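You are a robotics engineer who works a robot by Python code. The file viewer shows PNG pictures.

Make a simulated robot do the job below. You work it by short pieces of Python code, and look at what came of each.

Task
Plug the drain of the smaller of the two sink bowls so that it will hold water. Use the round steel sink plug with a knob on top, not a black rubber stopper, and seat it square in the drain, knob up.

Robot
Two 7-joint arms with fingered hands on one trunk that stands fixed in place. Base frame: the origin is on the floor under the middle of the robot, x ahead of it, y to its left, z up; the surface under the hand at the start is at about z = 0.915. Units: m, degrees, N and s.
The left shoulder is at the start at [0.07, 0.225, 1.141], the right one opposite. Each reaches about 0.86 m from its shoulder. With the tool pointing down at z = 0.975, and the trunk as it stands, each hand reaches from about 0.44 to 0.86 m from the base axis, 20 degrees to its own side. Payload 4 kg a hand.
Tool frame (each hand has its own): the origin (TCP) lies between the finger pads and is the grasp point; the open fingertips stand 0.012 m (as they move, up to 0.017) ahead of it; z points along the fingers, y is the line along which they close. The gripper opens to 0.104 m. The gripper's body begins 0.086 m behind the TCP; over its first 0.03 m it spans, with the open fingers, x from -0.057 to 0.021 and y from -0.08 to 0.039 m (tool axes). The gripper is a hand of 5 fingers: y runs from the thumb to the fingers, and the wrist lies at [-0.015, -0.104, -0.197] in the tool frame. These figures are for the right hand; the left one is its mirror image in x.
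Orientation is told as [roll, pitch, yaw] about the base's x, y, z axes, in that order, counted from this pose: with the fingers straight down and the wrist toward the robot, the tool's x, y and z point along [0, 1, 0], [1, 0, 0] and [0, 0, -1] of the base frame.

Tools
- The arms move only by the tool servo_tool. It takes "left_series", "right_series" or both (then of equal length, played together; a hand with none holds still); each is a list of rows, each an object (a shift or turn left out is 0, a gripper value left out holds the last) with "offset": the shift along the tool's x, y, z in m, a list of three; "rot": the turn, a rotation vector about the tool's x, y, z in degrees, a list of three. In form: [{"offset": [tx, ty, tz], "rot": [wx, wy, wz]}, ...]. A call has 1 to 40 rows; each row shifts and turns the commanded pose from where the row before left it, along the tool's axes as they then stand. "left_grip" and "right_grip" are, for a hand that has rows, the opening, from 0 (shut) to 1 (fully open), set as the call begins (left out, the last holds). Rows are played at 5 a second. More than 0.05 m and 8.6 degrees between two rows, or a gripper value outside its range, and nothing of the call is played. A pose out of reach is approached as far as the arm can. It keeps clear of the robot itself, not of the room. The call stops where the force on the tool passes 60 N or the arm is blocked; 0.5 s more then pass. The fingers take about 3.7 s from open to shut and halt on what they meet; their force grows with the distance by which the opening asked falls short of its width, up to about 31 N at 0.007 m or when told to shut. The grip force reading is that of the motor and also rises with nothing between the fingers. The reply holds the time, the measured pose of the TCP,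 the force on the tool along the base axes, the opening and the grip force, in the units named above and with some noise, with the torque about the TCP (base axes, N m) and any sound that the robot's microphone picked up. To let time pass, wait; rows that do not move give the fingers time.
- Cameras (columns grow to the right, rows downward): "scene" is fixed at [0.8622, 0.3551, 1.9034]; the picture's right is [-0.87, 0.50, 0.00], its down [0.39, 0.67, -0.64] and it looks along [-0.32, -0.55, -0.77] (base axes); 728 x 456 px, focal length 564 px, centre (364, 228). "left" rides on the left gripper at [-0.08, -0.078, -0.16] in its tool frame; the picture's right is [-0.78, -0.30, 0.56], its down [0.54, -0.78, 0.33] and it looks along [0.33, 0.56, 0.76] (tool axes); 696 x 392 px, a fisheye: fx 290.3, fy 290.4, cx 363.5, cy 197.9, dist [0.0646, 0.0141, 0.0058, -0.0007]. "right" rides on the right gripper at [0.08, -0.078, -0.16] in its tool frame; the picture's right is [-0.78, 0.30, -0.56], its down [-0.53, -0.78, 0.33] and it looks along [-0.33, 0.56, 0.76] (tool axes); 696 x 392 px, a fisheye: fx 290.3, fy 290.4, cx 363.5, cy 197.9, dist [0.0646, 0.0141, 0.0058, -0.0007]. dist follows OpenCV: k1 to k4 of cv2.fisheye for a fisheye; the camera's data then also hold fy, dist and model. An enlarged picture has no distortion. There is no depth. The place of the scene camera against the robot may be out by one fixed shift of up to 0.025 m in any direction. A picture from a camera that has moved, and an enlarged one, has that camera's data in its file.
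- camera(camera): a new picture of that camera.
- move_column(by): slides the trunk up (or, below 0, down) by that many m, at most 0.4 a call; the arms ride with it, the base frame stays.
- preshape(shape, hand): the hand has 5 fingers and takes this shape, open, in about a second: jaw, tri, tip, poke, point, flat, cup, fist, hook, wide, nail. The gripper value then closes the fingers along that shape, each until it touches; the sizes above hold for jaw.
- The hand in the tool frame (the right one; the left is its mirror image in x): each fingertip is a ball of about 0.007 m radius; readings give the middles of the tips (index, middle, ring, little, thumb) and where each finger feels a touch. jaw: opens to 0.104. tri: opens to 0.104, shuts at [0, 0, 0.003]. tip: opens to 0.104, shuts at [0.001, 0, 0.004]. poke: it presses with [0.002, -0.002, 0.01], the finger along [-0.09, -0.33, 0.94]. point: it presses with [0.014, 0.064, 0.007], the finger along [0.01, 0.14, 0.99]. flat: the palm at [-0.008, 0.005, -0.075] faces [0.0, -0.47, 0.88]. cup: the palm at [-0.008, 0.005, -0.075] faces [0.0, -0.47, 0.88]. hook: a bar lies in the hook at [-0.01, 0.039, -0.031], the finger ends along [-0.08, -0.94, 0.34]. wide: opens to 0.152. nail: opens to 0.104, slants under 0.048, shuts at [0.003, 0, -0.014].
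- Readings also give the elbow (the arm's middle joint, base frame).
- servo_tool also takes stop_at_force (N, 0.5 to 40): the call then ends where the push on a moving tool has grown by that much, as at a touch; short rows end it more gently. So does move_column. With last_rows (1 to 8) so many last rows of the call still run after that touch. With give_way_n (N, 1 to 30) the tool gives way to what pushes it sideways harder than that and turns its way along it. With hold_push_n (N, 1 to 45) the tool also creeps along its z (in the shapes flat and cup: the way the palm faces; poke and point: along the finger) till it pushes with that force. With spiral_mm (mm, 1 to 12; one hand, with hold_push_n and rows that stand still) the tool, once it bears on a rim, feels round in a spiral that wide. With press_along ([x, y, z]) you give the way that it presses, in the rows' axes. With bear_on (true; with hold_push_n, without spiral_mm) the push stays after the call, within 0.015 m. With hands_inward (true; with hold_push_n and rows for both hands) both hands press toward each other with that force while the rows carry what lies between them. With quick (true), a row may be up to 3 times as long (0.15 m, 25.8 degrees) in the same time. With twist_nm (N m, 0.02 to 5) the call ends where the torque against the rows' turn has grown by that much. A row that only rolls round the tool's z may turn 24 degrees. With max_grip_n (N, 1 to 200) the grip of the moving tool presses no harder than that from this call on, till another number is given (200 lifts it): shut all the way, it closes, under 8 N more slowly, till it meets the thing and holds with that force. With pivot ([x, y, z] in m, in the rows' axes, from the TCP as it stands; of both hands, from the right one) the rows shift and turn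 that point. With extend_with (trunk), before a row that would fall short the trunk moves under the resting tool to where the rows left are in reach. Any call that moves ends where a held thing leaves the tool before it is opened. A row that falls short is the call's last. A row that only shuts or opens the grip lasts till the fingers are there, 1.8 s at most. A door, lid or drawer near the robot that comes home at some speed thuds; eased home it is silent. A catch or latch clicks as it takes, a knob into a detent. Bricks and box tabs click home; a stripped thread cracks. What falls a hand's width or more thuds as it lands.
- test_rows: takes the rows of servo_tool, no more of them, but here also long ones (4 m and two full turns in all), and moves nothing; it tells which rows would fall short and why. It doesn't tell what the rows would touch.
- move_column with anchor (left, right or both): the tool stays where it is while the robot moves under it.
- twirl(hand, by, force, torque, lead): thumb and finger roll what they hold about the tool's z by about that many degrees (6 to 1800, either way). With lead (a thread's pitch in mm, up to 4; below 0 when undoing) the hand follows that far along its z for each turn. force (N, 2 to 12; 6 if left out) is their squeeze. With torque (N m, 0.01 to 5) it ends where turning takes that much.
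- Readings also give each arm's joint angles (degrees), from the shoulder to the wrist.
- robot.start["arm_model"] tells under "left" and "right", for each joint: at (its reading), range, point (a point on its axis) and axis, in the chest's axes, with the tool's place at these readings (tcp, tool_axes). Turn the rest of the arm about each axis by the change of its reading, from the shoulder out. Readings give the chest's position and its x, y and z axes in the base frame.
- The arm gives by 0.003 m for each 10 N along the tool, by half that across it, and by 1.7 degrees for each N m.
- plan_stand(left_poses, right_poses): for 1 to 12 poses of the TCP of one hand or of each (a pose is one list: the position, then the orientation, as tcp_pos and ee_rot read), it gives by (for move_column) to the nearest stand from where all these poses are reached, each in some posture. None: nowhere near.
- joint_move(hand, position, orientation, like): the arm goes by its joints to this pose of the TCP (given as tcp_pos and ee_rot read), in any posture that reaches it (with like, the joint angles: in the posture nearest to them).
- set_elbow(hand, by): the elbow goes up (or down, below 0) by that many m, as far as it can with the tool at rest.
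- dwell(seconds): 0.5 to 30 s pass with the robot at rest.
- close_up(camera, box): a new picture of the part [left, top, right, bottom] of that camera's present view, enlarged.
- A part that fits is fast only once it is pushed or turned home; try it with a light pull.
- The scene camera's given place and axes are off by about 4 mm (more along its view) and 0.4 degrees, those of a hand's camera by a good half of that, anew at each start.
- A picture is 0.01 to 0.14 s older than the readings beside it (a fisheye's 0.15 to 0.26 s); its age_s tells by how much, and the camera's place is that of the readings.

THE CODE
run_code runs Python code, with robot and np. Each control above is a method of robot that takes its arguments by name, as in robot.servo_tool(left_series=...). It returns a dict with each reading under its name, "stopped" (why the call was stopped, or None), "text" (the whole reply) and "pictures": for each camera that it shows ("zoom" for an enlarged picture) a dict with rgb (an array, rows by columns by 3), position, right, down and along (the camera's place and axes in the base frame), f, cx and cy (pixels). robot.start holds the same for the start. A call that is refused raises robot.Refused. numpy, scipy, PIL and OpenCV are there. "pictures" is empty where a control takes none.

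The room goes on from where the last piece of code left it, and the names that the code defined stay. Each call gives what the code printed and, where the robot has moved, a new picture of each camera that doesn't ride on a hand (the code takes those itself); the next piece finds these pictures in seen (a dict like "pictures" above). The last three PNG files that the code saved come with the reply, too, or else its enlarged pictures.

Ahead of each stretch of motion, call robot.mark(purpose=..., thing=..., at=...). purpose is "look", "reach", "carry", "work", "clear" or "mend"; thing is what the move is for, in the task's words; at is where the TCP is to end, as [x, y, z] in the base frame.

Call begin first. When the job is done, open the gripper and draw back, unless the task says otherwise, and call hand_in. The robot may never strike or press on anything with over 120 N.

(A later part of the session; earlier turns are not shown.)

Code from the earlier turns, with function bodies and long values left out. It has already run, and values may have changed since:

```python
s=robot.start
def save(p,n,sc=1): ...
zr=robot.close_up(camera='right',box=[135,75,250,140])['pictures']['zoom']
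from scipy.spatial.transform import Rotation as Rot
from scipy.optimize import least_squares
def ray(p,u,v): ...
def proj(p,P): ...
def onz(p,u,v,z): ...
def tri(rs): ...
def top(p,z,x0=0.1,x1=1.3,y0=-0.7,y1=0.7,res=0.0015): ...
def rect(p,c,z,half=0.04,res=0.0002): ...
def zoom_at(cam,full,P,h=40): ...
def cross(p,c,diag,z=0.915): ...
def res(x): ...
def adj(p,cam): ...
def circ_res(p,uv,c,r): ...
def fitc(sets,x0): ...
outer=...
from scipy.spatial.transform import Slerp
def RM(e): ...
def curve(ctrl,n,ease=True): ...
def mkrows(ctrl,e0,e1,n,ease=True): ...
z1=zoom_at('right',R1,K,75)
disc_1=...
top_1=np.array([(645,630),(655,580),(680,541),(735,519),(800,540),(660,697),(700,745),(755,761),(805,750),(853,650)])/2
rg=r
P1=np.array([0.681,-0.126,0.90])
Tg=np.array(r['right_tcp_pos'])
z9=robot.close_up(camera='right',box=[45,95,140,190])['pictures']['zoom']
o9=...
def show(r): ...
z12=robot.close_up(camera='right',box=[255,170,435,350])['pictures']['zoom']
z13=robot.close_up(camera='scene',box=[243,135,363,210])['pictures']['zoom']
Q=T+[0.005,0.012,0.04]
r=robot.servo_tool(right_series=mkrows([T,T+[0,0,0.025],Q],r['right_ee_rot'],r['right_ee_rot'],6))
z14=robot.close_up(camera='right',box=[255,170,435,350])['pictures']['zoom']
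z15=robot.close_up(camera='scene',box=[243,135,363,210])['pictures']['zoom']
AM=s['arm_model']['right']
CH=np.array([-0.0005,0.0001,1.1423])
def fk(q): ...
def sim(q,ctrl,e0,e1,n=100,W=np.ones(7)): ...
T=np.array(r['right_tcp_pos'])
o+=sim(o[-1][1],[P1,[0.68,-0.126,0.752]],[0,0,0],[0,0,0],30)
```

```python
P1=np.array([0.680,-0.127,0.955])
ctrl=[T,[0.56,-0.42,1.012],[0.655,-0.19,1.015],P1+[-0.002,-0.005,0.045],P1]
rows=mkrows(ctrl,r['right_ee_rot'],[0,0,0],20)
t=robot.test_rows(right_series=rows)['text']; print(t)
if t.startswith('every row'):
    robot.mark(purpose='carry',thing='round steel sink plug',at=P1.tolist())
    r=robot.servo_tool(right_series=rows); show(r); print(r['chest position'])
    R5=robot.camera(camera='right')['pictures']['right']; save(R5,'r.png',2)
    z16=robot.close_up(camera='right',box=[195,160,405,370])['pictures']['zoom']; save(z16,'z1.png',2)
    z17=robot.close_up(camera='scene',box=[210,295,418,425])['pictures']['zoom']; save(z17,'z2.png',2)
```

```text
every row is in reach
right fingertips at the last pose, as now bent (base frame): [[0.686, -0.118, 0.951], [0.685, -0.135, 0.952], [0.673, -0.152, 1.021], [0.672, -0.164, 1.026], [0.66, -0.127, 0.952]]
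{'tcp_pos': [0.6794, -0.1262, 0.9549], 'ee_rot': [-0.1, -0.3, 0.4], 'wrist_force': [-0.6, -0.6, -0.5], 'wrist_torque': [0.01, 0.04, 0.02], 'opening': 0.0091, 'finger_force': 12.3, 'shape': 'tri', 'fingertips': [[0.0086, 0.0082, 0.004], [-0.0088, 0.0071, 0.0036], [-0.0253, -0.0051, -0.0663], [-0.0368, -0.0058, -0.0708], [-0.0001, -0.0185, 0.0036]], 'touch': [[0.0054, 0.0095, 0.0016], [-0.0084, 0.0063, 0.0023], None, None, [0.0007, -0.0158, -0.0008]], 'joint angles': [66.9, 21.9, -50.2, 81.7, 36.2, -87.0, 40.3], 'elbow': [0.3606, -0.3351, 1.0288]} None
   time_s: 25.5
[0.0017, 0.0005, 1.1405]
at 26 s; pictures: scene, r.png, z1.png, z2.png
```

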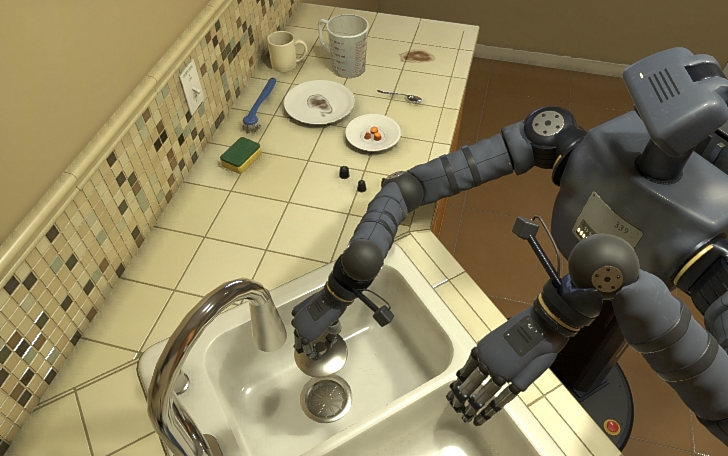

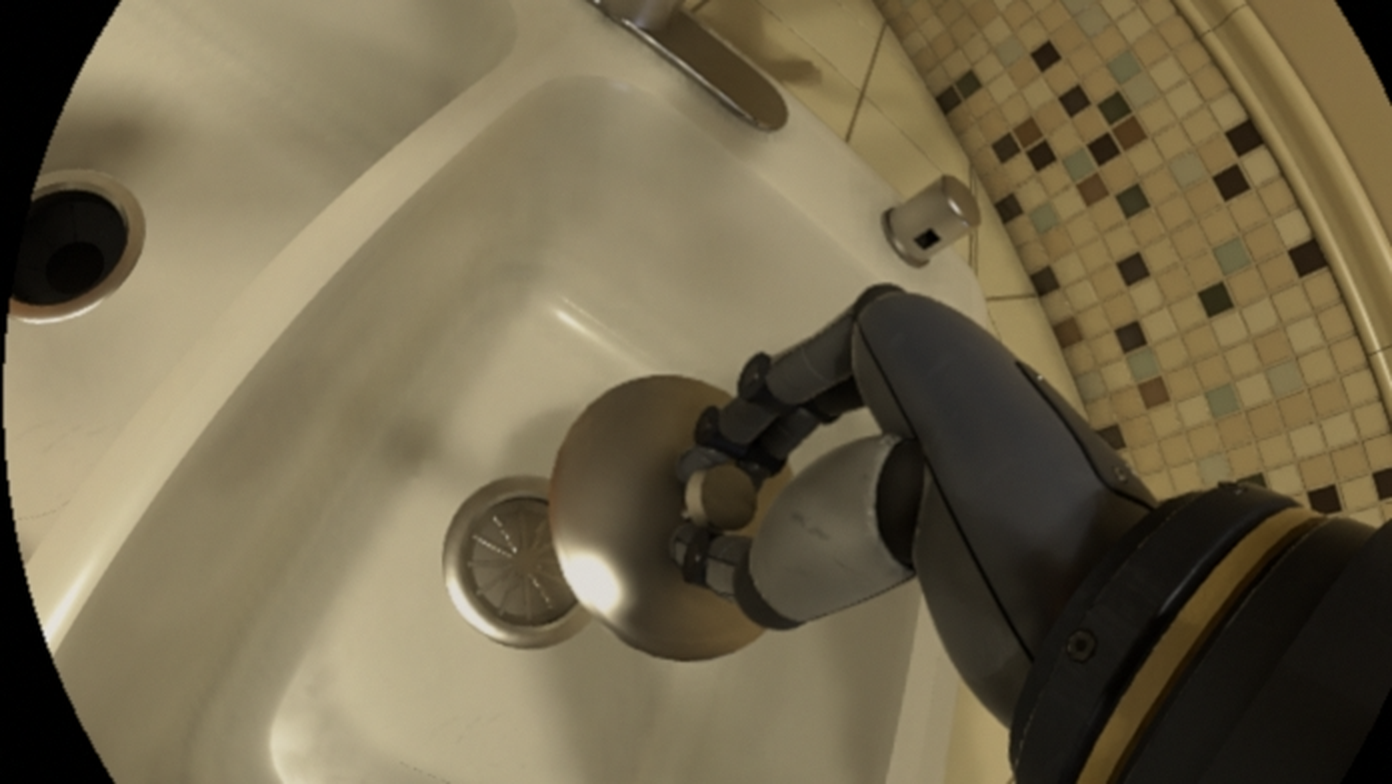

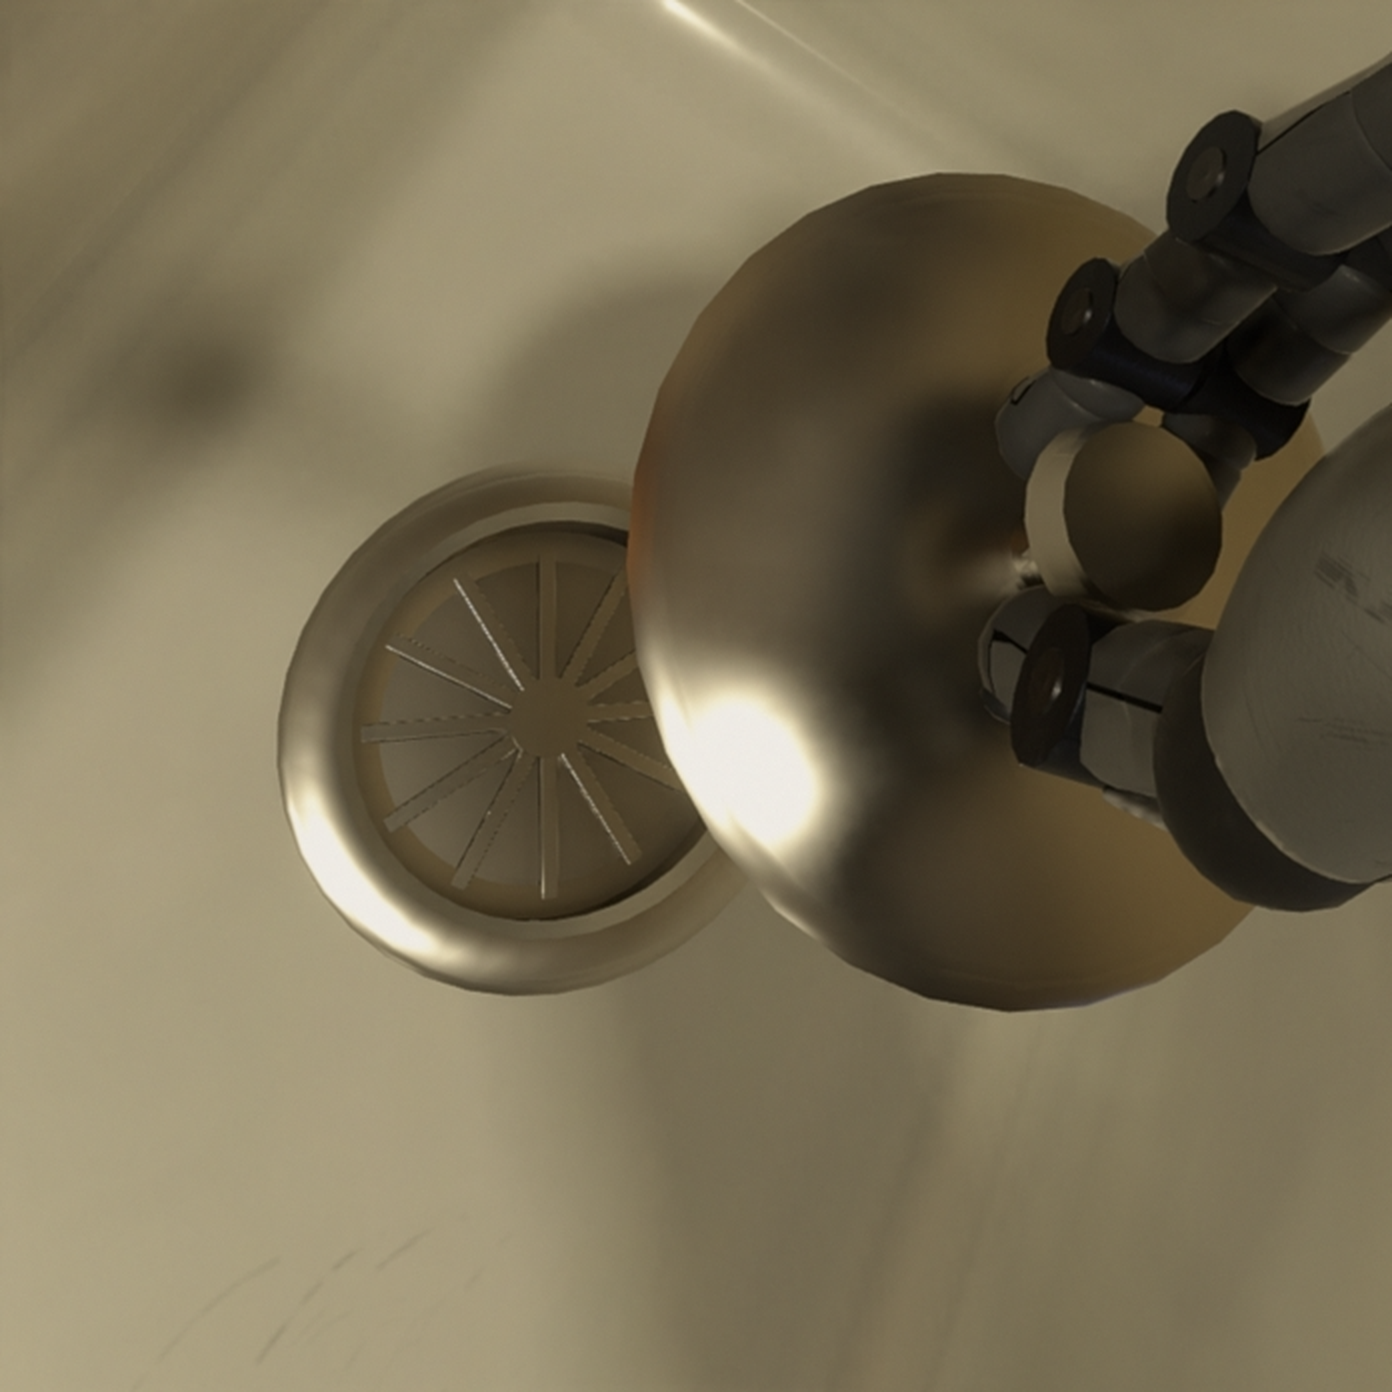

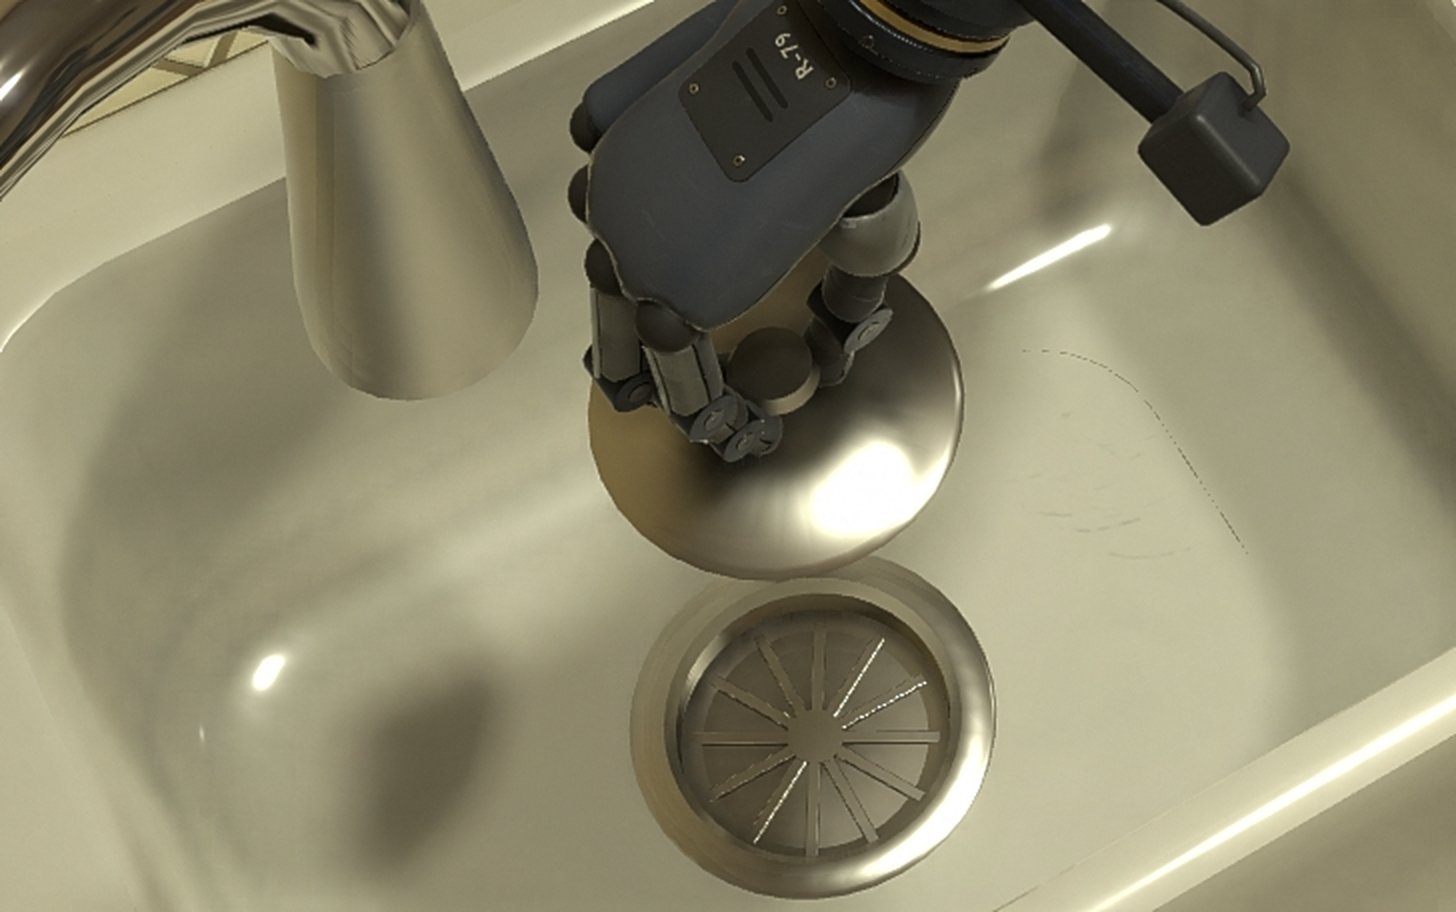

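```python
T=np.array(r['right_tcp_pos']);Rm=RM(r['right_ee_rot'])
o16=[(277,750),(292,660),(340,570),(430,492),(540,463),(628,477),(298,855),(350,925),(430,977),(525,996),(620,978),(700,932)]
print('drain',fitc(outer+[(z9,o9),(z16,o16)],[0.68,-0.126,0.735,0.057]),fitc([(zr,outer[2][1]),(z9,o9),(z16,o16)],[0.68,-0.126,0.735,0.057]))
for rd in (0.057,0.0575,0.058):
    s2=least_squares(lambda x:circ_res(z16,np.array(o16)/2,x,rd),[0.68,-0.126,0.735]); print(rd,s2.x.round(4),np.abs(s2.fun).max())
print('hub',onz(z16,549/2,718/2,0.724))
disc_16=np.array([(627,570),(636,480),(662,388),(735,272),(805,215),(940,173),(1065,188),(1155,236),(660,730),(705,825),(825,945),(935,997),(1015,1012),(1150,983),(1250,912),(1320,445)])/2
top_16=np.array([(1063,505),(1075,458),(1100,429),(1135,420),(1190,448),(1222,520),(1205,585),(1155,610),(1105,590),(1075,550)])/2
def c3(p,uv,c,n,rad):
    o=[]
    for u,v in uv:
        a,d=ray(p,u,v); P=a+d*((c-a)@n)/(d@n); o.append(np.linalg.norm(P-c)-rad)
    return np.array(o)
def nrm(a,b): n=np.array([a,b,1.]); return n/np.linalg.norm(n)
def plugfit(p,disc,topp,c0,h=0.0244):
    so=least_squares(lambda x:np.r_[c3(p,disc,x[:3],nrm(*x[3:]),0.052),c3(p,topp,x[:3]+h*nrm(*x[3:]),nrm(*x[3:]),0.0109)],np.r_[c0,0,0])
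    return so.x[:3],np.degrees(so.x[3:]),np.abs(so.fun).max()
c,tl_,e=plugfit(z16,disc_16,top_16,T-[0,0,0.015]); print('held',c.round(4),tl_.round(1),e,'rel',(c-T).round(4))
print('on counter (ref)',plugfit(z1,disc_1,top_1,[0.47,-0.62,0.93]))
disc_17=np.array([(588,425),(603,490),(660,553),(770,581),(870,553),(940,480),(965,400),(945,325),(900,277)])/2
s2=least_squares(lambda x:circ_res(adj(z17,'scene'),disc_17,(x[0],x[1],c[2]),x[2]),[0.68,-0.126,0.05]); print('scene',s2.x.round(4))
# elbow prediction after raising it
q=np.array(r['right_joint angles'],float)
while fk(q)[2][3][2]<1.03+0.12:
    tc,Rr,pj,ax=fk(q); J=np.vstack([np.cross(ax,tc-pj).T,ax.T]); nv=np.linalg.svd(J)[2][-1]
    if fk(q+0.1*nv)[2][3][2]<pj[3][2]: nv=-nv
    q+=0.3*nv
for p,qq,e in sim(q,[T,[0.68,-0.126,0.752]],[0,0,0],[0,0,0],30)[::10]: print(p.round(3),qq.round(0),e.round(3))
```

```text
drain (array([ 0.6806, -0.1255,  0.7361,  0.0577]), np.float64(0.0023)) (array([ 0.6817, -0.1248,  0.7345,  0.0577]), np.float64(0.0031))
0.057 [ 0.6804 -0.1237  0.7339] 0.0011575918483026845
0.0575 [ 0.6811 -0.1244  0.7306] 0.0011677461848085616
0.058 [ 0.6818 -0.1251  0.7272] 0.0011779004870967058
hub [ 0.680297   -0.12326105  0.724     ]
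held [ 0.6796 -0.1258  0.9389] [0.2 0.8] 0.0003355181799639187 rel [ 0.0002  0.0004 -0.016 ]
on counter (ref) (array([ 0.47173636, -0.62373566,  0.92927936]), array([-0.09819084,  0.34053967]), np.float64(0.00041397999532495795))
scene [ 0.6772 -0.1285  0.052 ]
[ 0.679 -0.126  0.955] [ 91.  30. -90.  81.  61. -68.  57.] [ 0.366 -0.371  1.15 ]
[ 0.68  -0.126  0.887] [ 85.  29. -93.  80.  55. -63.  61.] [ 0.366 -0.368  1.118]
[ 0.68  -0.126  0.82 ] [ 79.  28. -96.  76.  50. -57.  63.] [ 0.366 -0.36   1.085]
[ 0.68  -0.126  0.752] [ 73.  25. -97.  70.  45. -50.  66.] [ 0.364 -0.344  1.051]
at 26 s; pictures: none, as the robot has not moved
```

```python
P2=np.array([0.6803,-0.1243,0.788])
robot.mark(purpose='carry',thing='round steel sink plug',at=P2.tolist())
r=robot.set_elbow(hand='right',by=0.12); show(r)
if r['right_elbow'][2]>1.11 and r['stopped'] is None and r['right_finger_force']>5:
    T=np.array(r['right_tcp_pos'])
    r=robot.servo_tool(right_series=mkrows([T,P2],r['right_ee_rot'],[0.2,-0.2,r['right_ee_rot'][2]],12)); show(r)
    z18=robot.close_up(camera='right',box=[225,165,425,365])['pictures']['zoom']; save(z18,'z1.png',2)
    z19=robot.close_up(camera='scene',box=[260,350,388,430])['pictures']['zoom']; save(z19,'z2.png',2)
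    L2=robot.camera(camera='left')['pictures']['left']; save(L2,'l.png',2)
```

```text
{'tcp_pos': [0.6795, -0.1264, 0.9549], 'ee_rot': [0.0, -0.3, 0.4], 'wrist_force': [-0.1, -0.7, -0.6], 'wrist_torque': [0.0, 0.0, -0.03], 'opening': 0.0091, 'finger_force': 12.0, 'shape': 'tri', 'fingertips': [[0.0086, 0.0082, 0.004], [-0.0088, 0.0071, 0.0036], [-0.0253, -0.0051, -0.0663], [-0.0368, -0.0058, -0.0708], [-0.0001, -0.0185, 0.0036]], 'touch': [[0.0062, 0.0086, 0.0026], [-0.0083, 0.0056, 0.0016], None, None, [0.0002, -0.0159, -0.0005]], 'joint angles': [92.2, 30.0, -91.8, 81.7, 61.1, -67.4, 57.8], 'elbow': [0.3637, -0.3715, 1.1537]} None
   time_s: 27.1
{'tcp_pos': [0.6778, -0.1257, 0.7872], 'ee_rot': [0.0, -0.3, 0.4], 'wrist_force': [-0.2, -0.2, -1.4], 'wrist_torque': [0.0, -0.01, -0.01], 'opening': 0.0091, 'finger_force': 11.8, 'shape': 'tri', 'fingertips': [[0.0086, 0.0082, 0.004], [-0.0088, 0.0071, 0.0036], [-0.0253, -0.0051, -0.0663], [-0.0368, -0.0058, -0.0708], [-0.0001, -0.0185, 0.0036]], 'touch': [[0.0065, 0.0084, 0.0019], [-0.0084, 0.0063, 0.003], None, None, [0.0006, -0.0149, -0.0011]], 'joint angles': [77.7, 26.6, -98.5, 74.8, 47.5, -53.1, 66.1], 'elbow': [0.3653, -0.3557, 1.0728]} None
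   time_s: 29.9
at 30 s; pictures: scene, z1.png, z2.png, l.png
```

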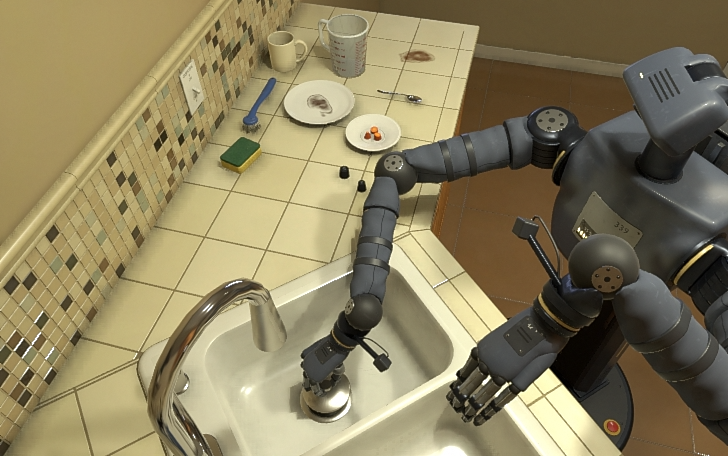

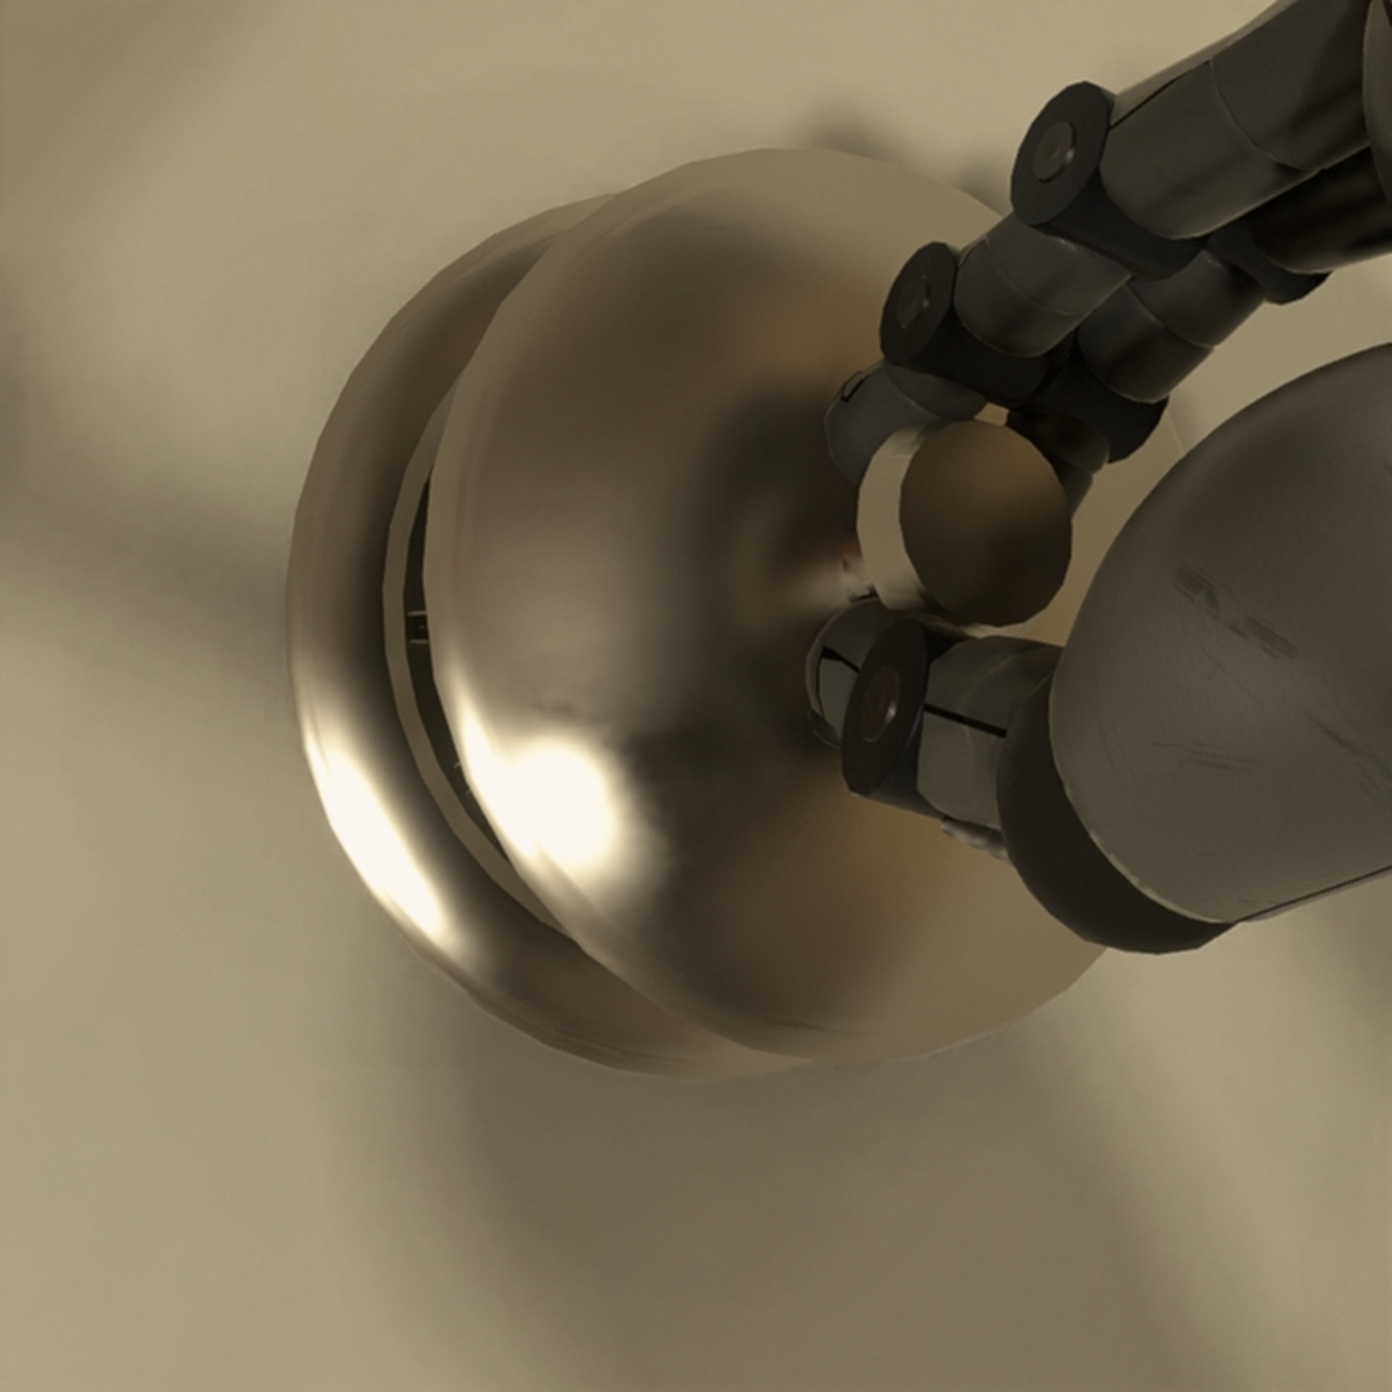

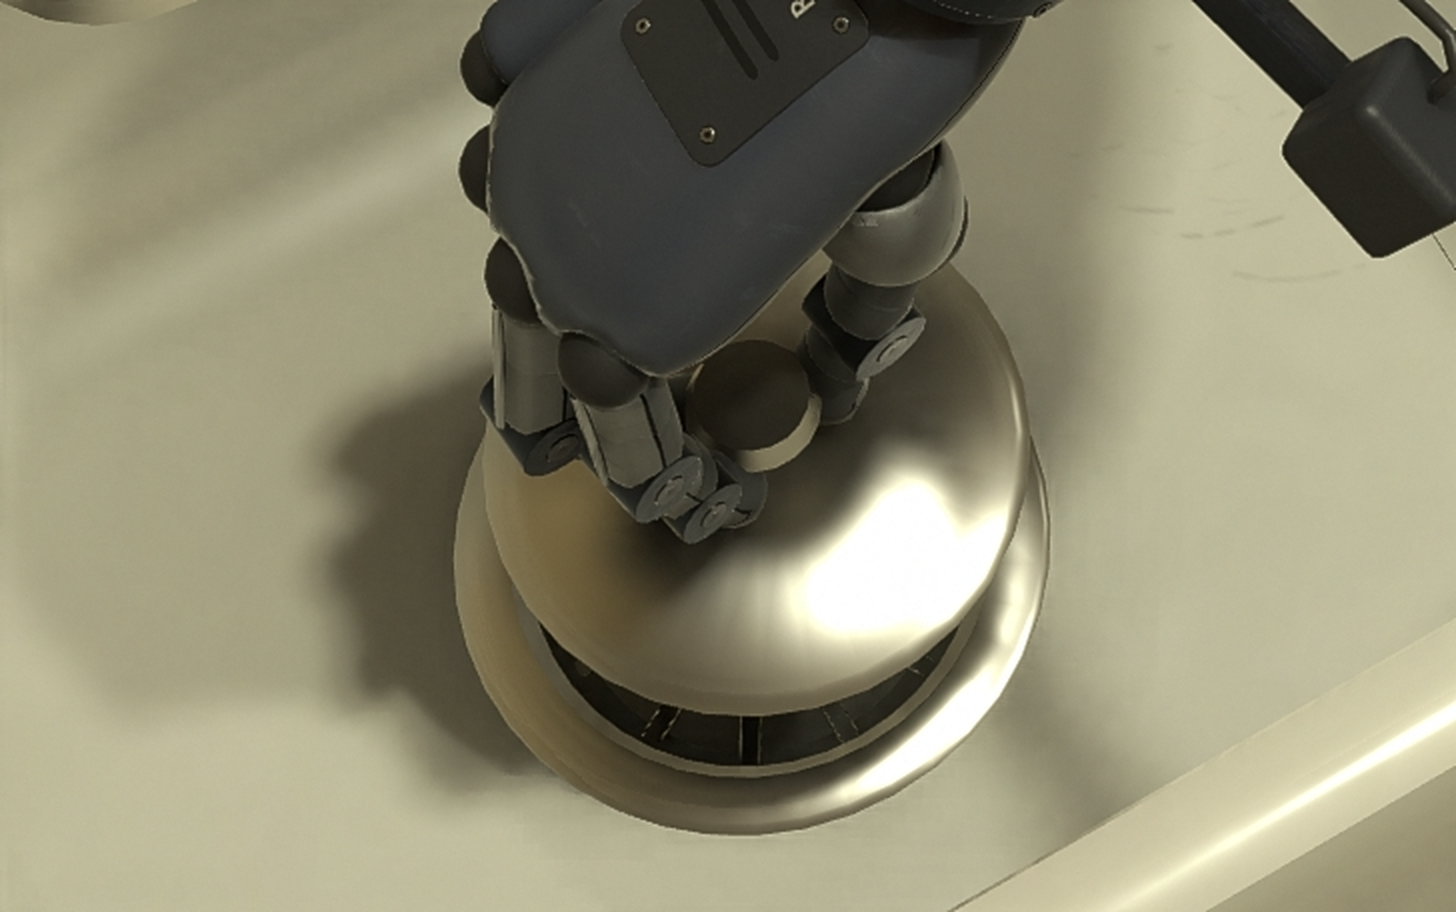

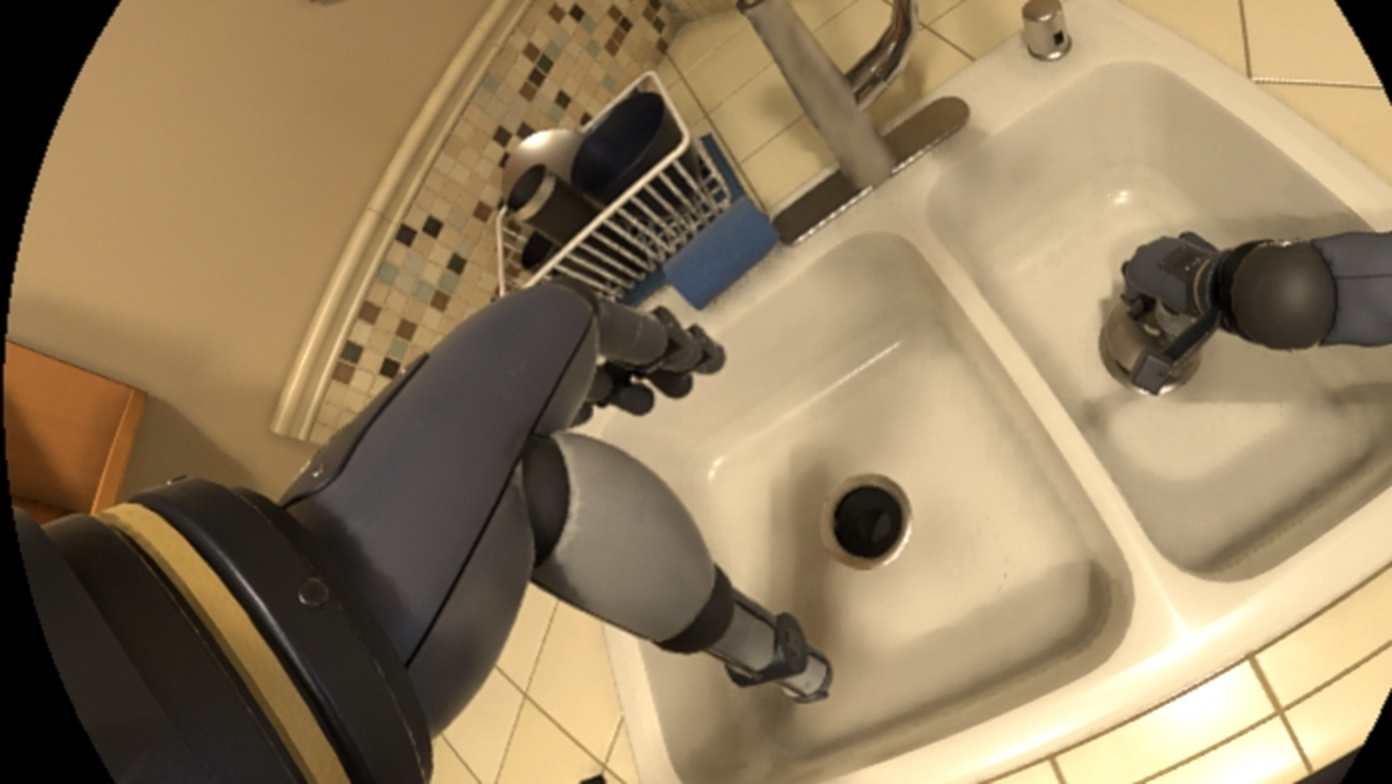

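```python
T=np.array(r['right_tcp_pos']);Rm=RM(r['right_ee_rot'])
disc_18=np.array([(423,570),(432,470),(460,378),(535,262),(625,188),(765,148),(900,166),(1000,216),(435,680),(478,800),(580,945),(690,1020),(820,1061),(930,1054),(1020,1019),(1100,955)])/2
top_18=np.array([(900,515),(910,465),(935,430),(975,419),(1035,447),(1072,535),(1055,597),(1000,626),(945,605),(912,560)])/2
o18=np.array([(286,620),(298,505),(335,400),(410,297),(500,231),(600,196),(300,725),(335,830),(420,950),(540,1040),(660,1077),(760,1074)])/2
ch18=np.array([(383,600),(390,520),(415,450),(397,700),(440,805),(500,882)])/2
disc_19=np.array([(482,470),(500,560),(560,645),(650,700),(750,715),(860,692),(950,635),(1010,540),(1030,440),(1005,335),(955,268)])/2
o19=np.array([(453,565),(470,470),(480,675),(545,765),(640,820),(740,835),(860,811),(960,740),(1025,640),(1051,530)])/2
A19=adj(z19,'scene')
c,tl_,e=plugfit(z18,disc_18,top_18,T-[0,0,0.015]); print('held',c.round(4),tl_.round(1),e,'rel',(c-T).round(4))
for zd in (0.733,0.735,0.737):
    a=least_squares(lambda x:circ_res(z18,o18,(x[0],x[1],zd),x[2]),[0.68,-0.126,0.057])
    b=least_squares(lambda x:circ_res(A19,o19,(x[0],x[1],zd),x[2]),[0.68,-0.126,0.057])
    p_=least_squares(lambda x:circ_res(A19,disc_19,(x[0],x[1],c[2]),x[2]),[0.68,-0.126,0.052])
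    print(zd,'hand',a.x.round(4),np.abs(a.fun).max().round(4),'d',(a.x[:2]-c[:2]).round(4),'| scene',b.x.round(4),p_.x.round(4),'d',(b.x-p_.x)[:2].round(4))
```

```text
held [ 0.6772 -0.1243  0.7722] [0.1 0.7] 0.00024039180562462903 rel [-0.0006  0.0014 -0.015 ]
0.733 hand [ 0.6812 -0.1253  0.0583] 0.0002 d [ 0.004 -0.001] | scene [ 0.6792 -0.1274  0.0577] [ 0.6757 -0.1271  0.052 ] d [ 0.0035 -0.0003]
0.735 hand [ 0.6804 -0.1245  0.0578] 0.0002 d [ 0.0032 -0.0002] | scene [ 0.6795 -0.1266  0.0576] [ 0.6757 -0.1271  0.052 ] d [0.0038 0.0005]
0.737 hand [ 0.6797 -0.1238  0.0572] 0.0002 d [0.0025 0.0005] | scene [ 0.6798 -0.1258  0.0575] [ 0.6757 -0.1271  0.052 ] d [0.0041 0.0013]
at 30 s; pictures: none, as the robot has not moved
```

```python
def brow(d): return {'offset':(Rm.T@np.array(d)).tolist()}
robot.mark(purpose='carry',thing='round steel sink plug',at=[0.681,-0.1257,0.753])
rows=[brow([0.0012,0,-0.003]),brow([0.0012,0,-0.004]),brow([0.001,0,-0.004])]+[brow([0,0,-0.004])]*2+[brow([0,0,-0.003])]*3+[brow([0,0,-0.0015])]*9
r=robot.servo_tool(right_series=rows,stop_at_force=5); show(r)
z20=robot.close_up(camera='right',box=[225,165,425,365])['pictures']['zoom']; save(z20,'z1.png',2)
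z21=robot.close_up(camera='scene',box=[260,350,388,430])['pictures']['zoom']; save(z21,'z2.png',2)
```

```text
{'tcp_pos': [0.6829, -0.1258, 0.7514], 'ee_rot': [0.0, -0.3, 0.4], 'wrist_force': [0.3, -0.2, 0.3], 'wrist_torque': [0.06, 0.07, 0.01], 'opening': 0.0091, 'finger_force': 11.9, 'shape': 'tri', 'fingertips': [[0.0086, 0.0082, 0.004], [-0.0088, 0.0071, 0.0036], [-0.0253, -0.0051, -0.0663], [-0.0368, -0.0058, -0.0708], [0.0, -0.0171, 0.0025]], 'touch': [[0.0079, 0.0098, 0.0021], [-0.0068, 0.007, 0.0004], None, None, [0.0012, -0.0166, 0.0]], 'joint angles': [73.8, 24.4, -98.4, 69.5, 45.1, -49.6, 65.9], 'elbow': [0.366, -0.3432, 1.0526]} stopped in row 17 (right hand): the force on the tool changed by as much as was asked; the commanded pose now lies on the row's line, as far along as the tool got
   time_s: 34.0
   stopped in row 17 (right hand): the force on the tool changed by as much as was asked; the commanded pose now lies on the row's line, as far along as the tool got
at 34 s; pictures: scene, z1.png, z2.png
```

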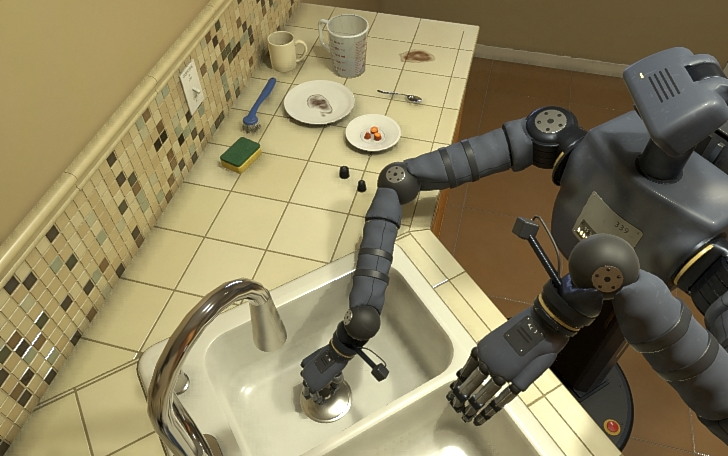

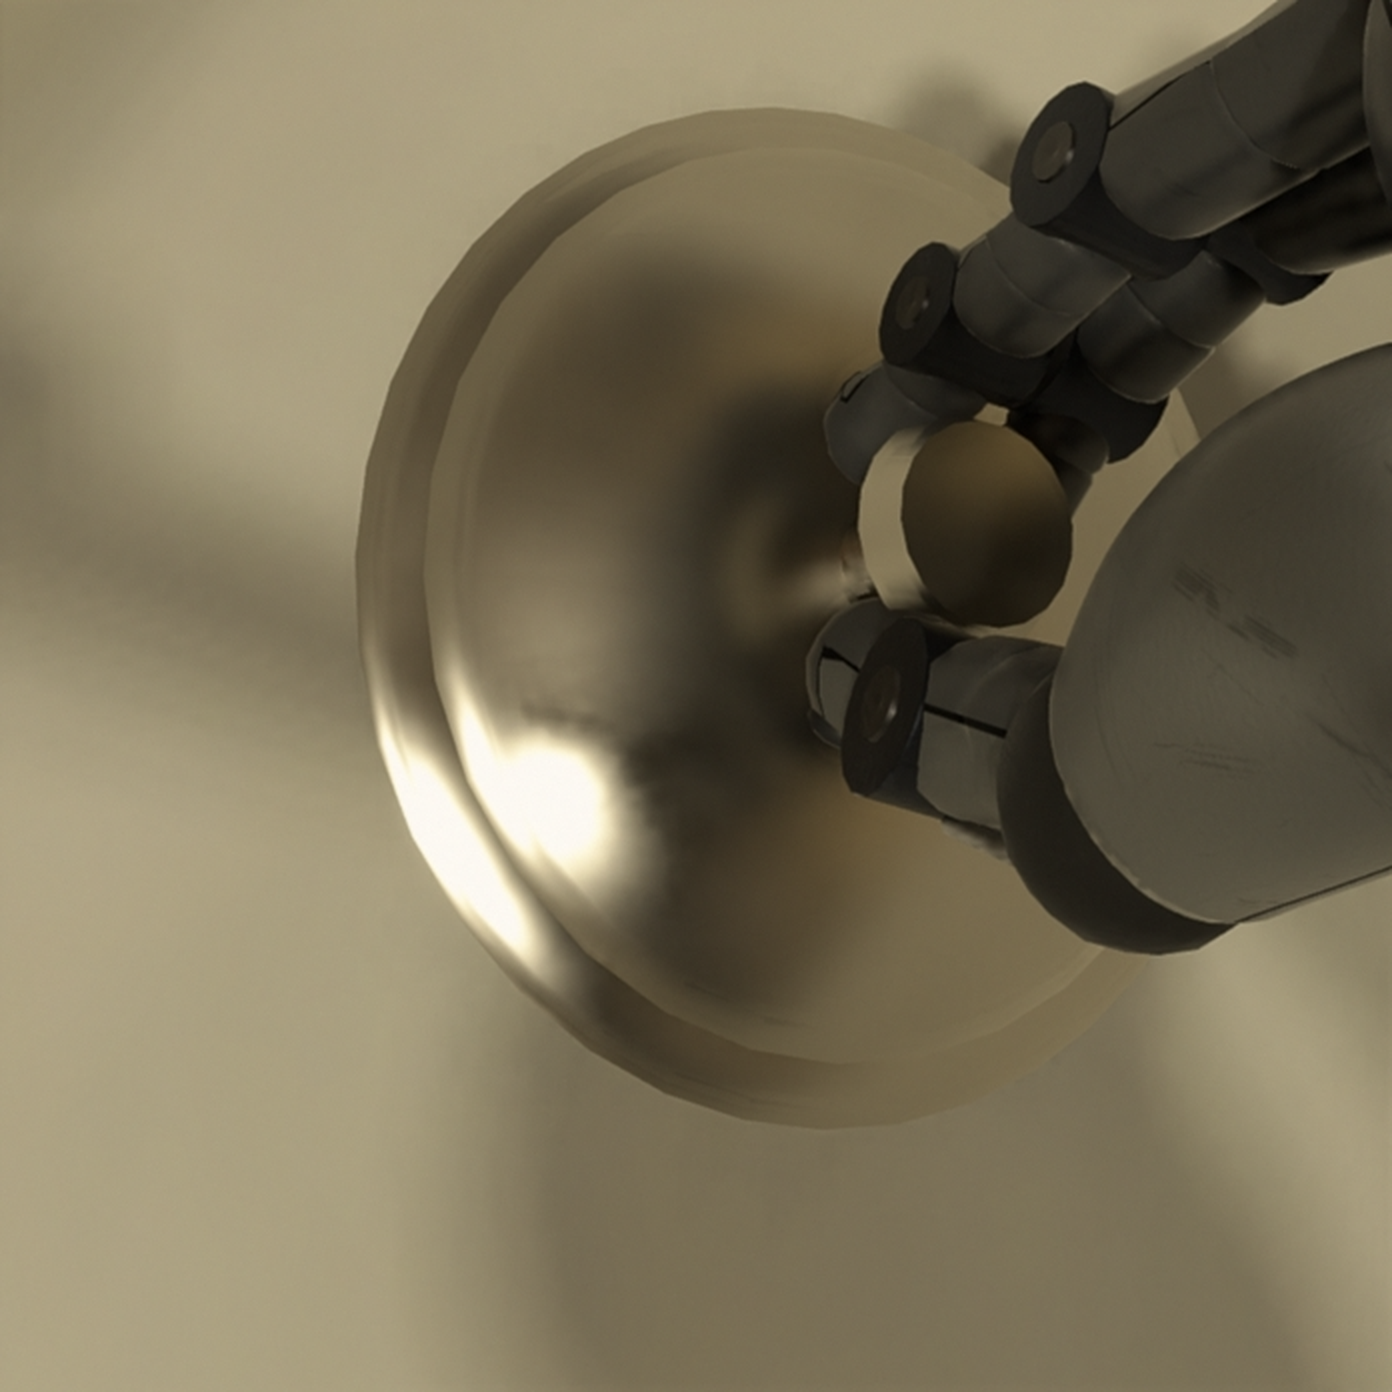

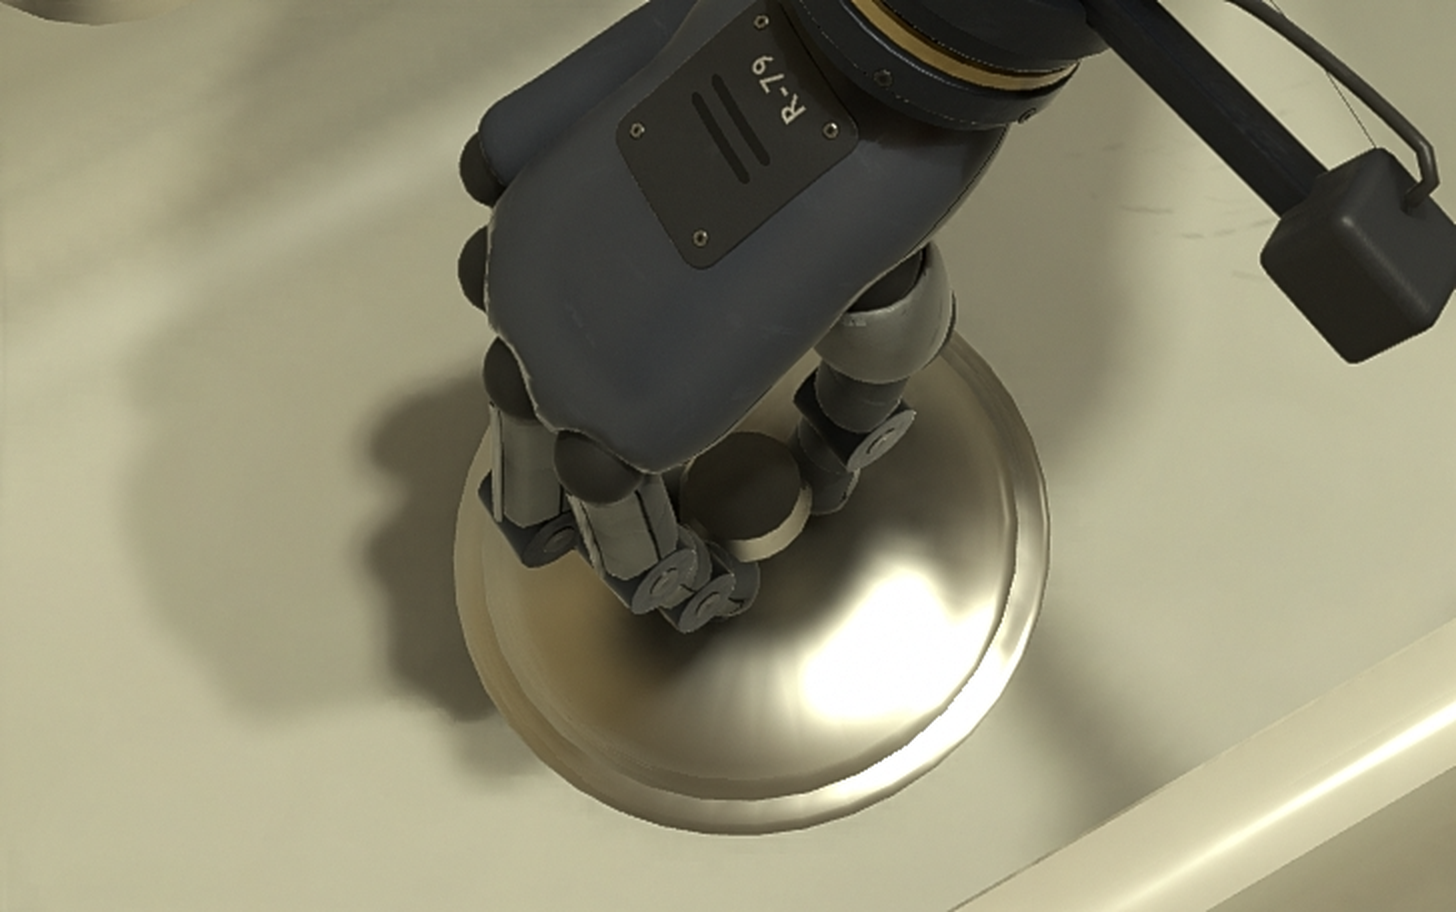

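```python
robot.mark(purpose='work',thing='round steel sink plug',at=[0.683,-0.126,0.750])
r=robot.servo_tool(right_series=[{}]*6,hold_push_n=10); show(r)
z22=robot.close_up(camera='right',box=[225,165,425,365])['pictures']['zoom']; save(z22,'z1.png',2)
z23=robot.close_up(camera='scene',box=[260,350,388,430])['pictures']['zoom']; save(z23,'z2.png',2)
```

```text
{'tcp_pos': [0.6831, -0.1257, 0.7513], 'ee_rot': [0.1, -0.3, 0.3], 'wrist_force': [-2.8, -2.5, 8.9], 'mean force': [-1.71, -0.86, 7.75], 'wrist_torque': [0.02, 0.16, 0.01], 'opening': 0.0092, 'finger_force': 12.6, 'shape': 'tri', 'fingertips': [[0.0086, 0.0082, 0.004], [-0.0088, 0.0071, 0.0036], [-0.0253, -0.0051, -0.0663], [-0.0368, -0.0058, -0.0708], [0.0001, -0.0181, 0.0036]], 'touch': [[0.0055, 0.0088, 0.0029], [-0.0081, 0.0059, 0.0012], None, None, [0.0011, -0.0184, 0.0036]], 'joint angles': [73.6, 24.2, -98.2, 69.0, 45.3, -49.4, 65.5], 'elbow': [0.3665, -0.3401, 1.0504]} None
   time_s: 35.4
at 35 s; pictures: scene, z1.png, z2.png
```

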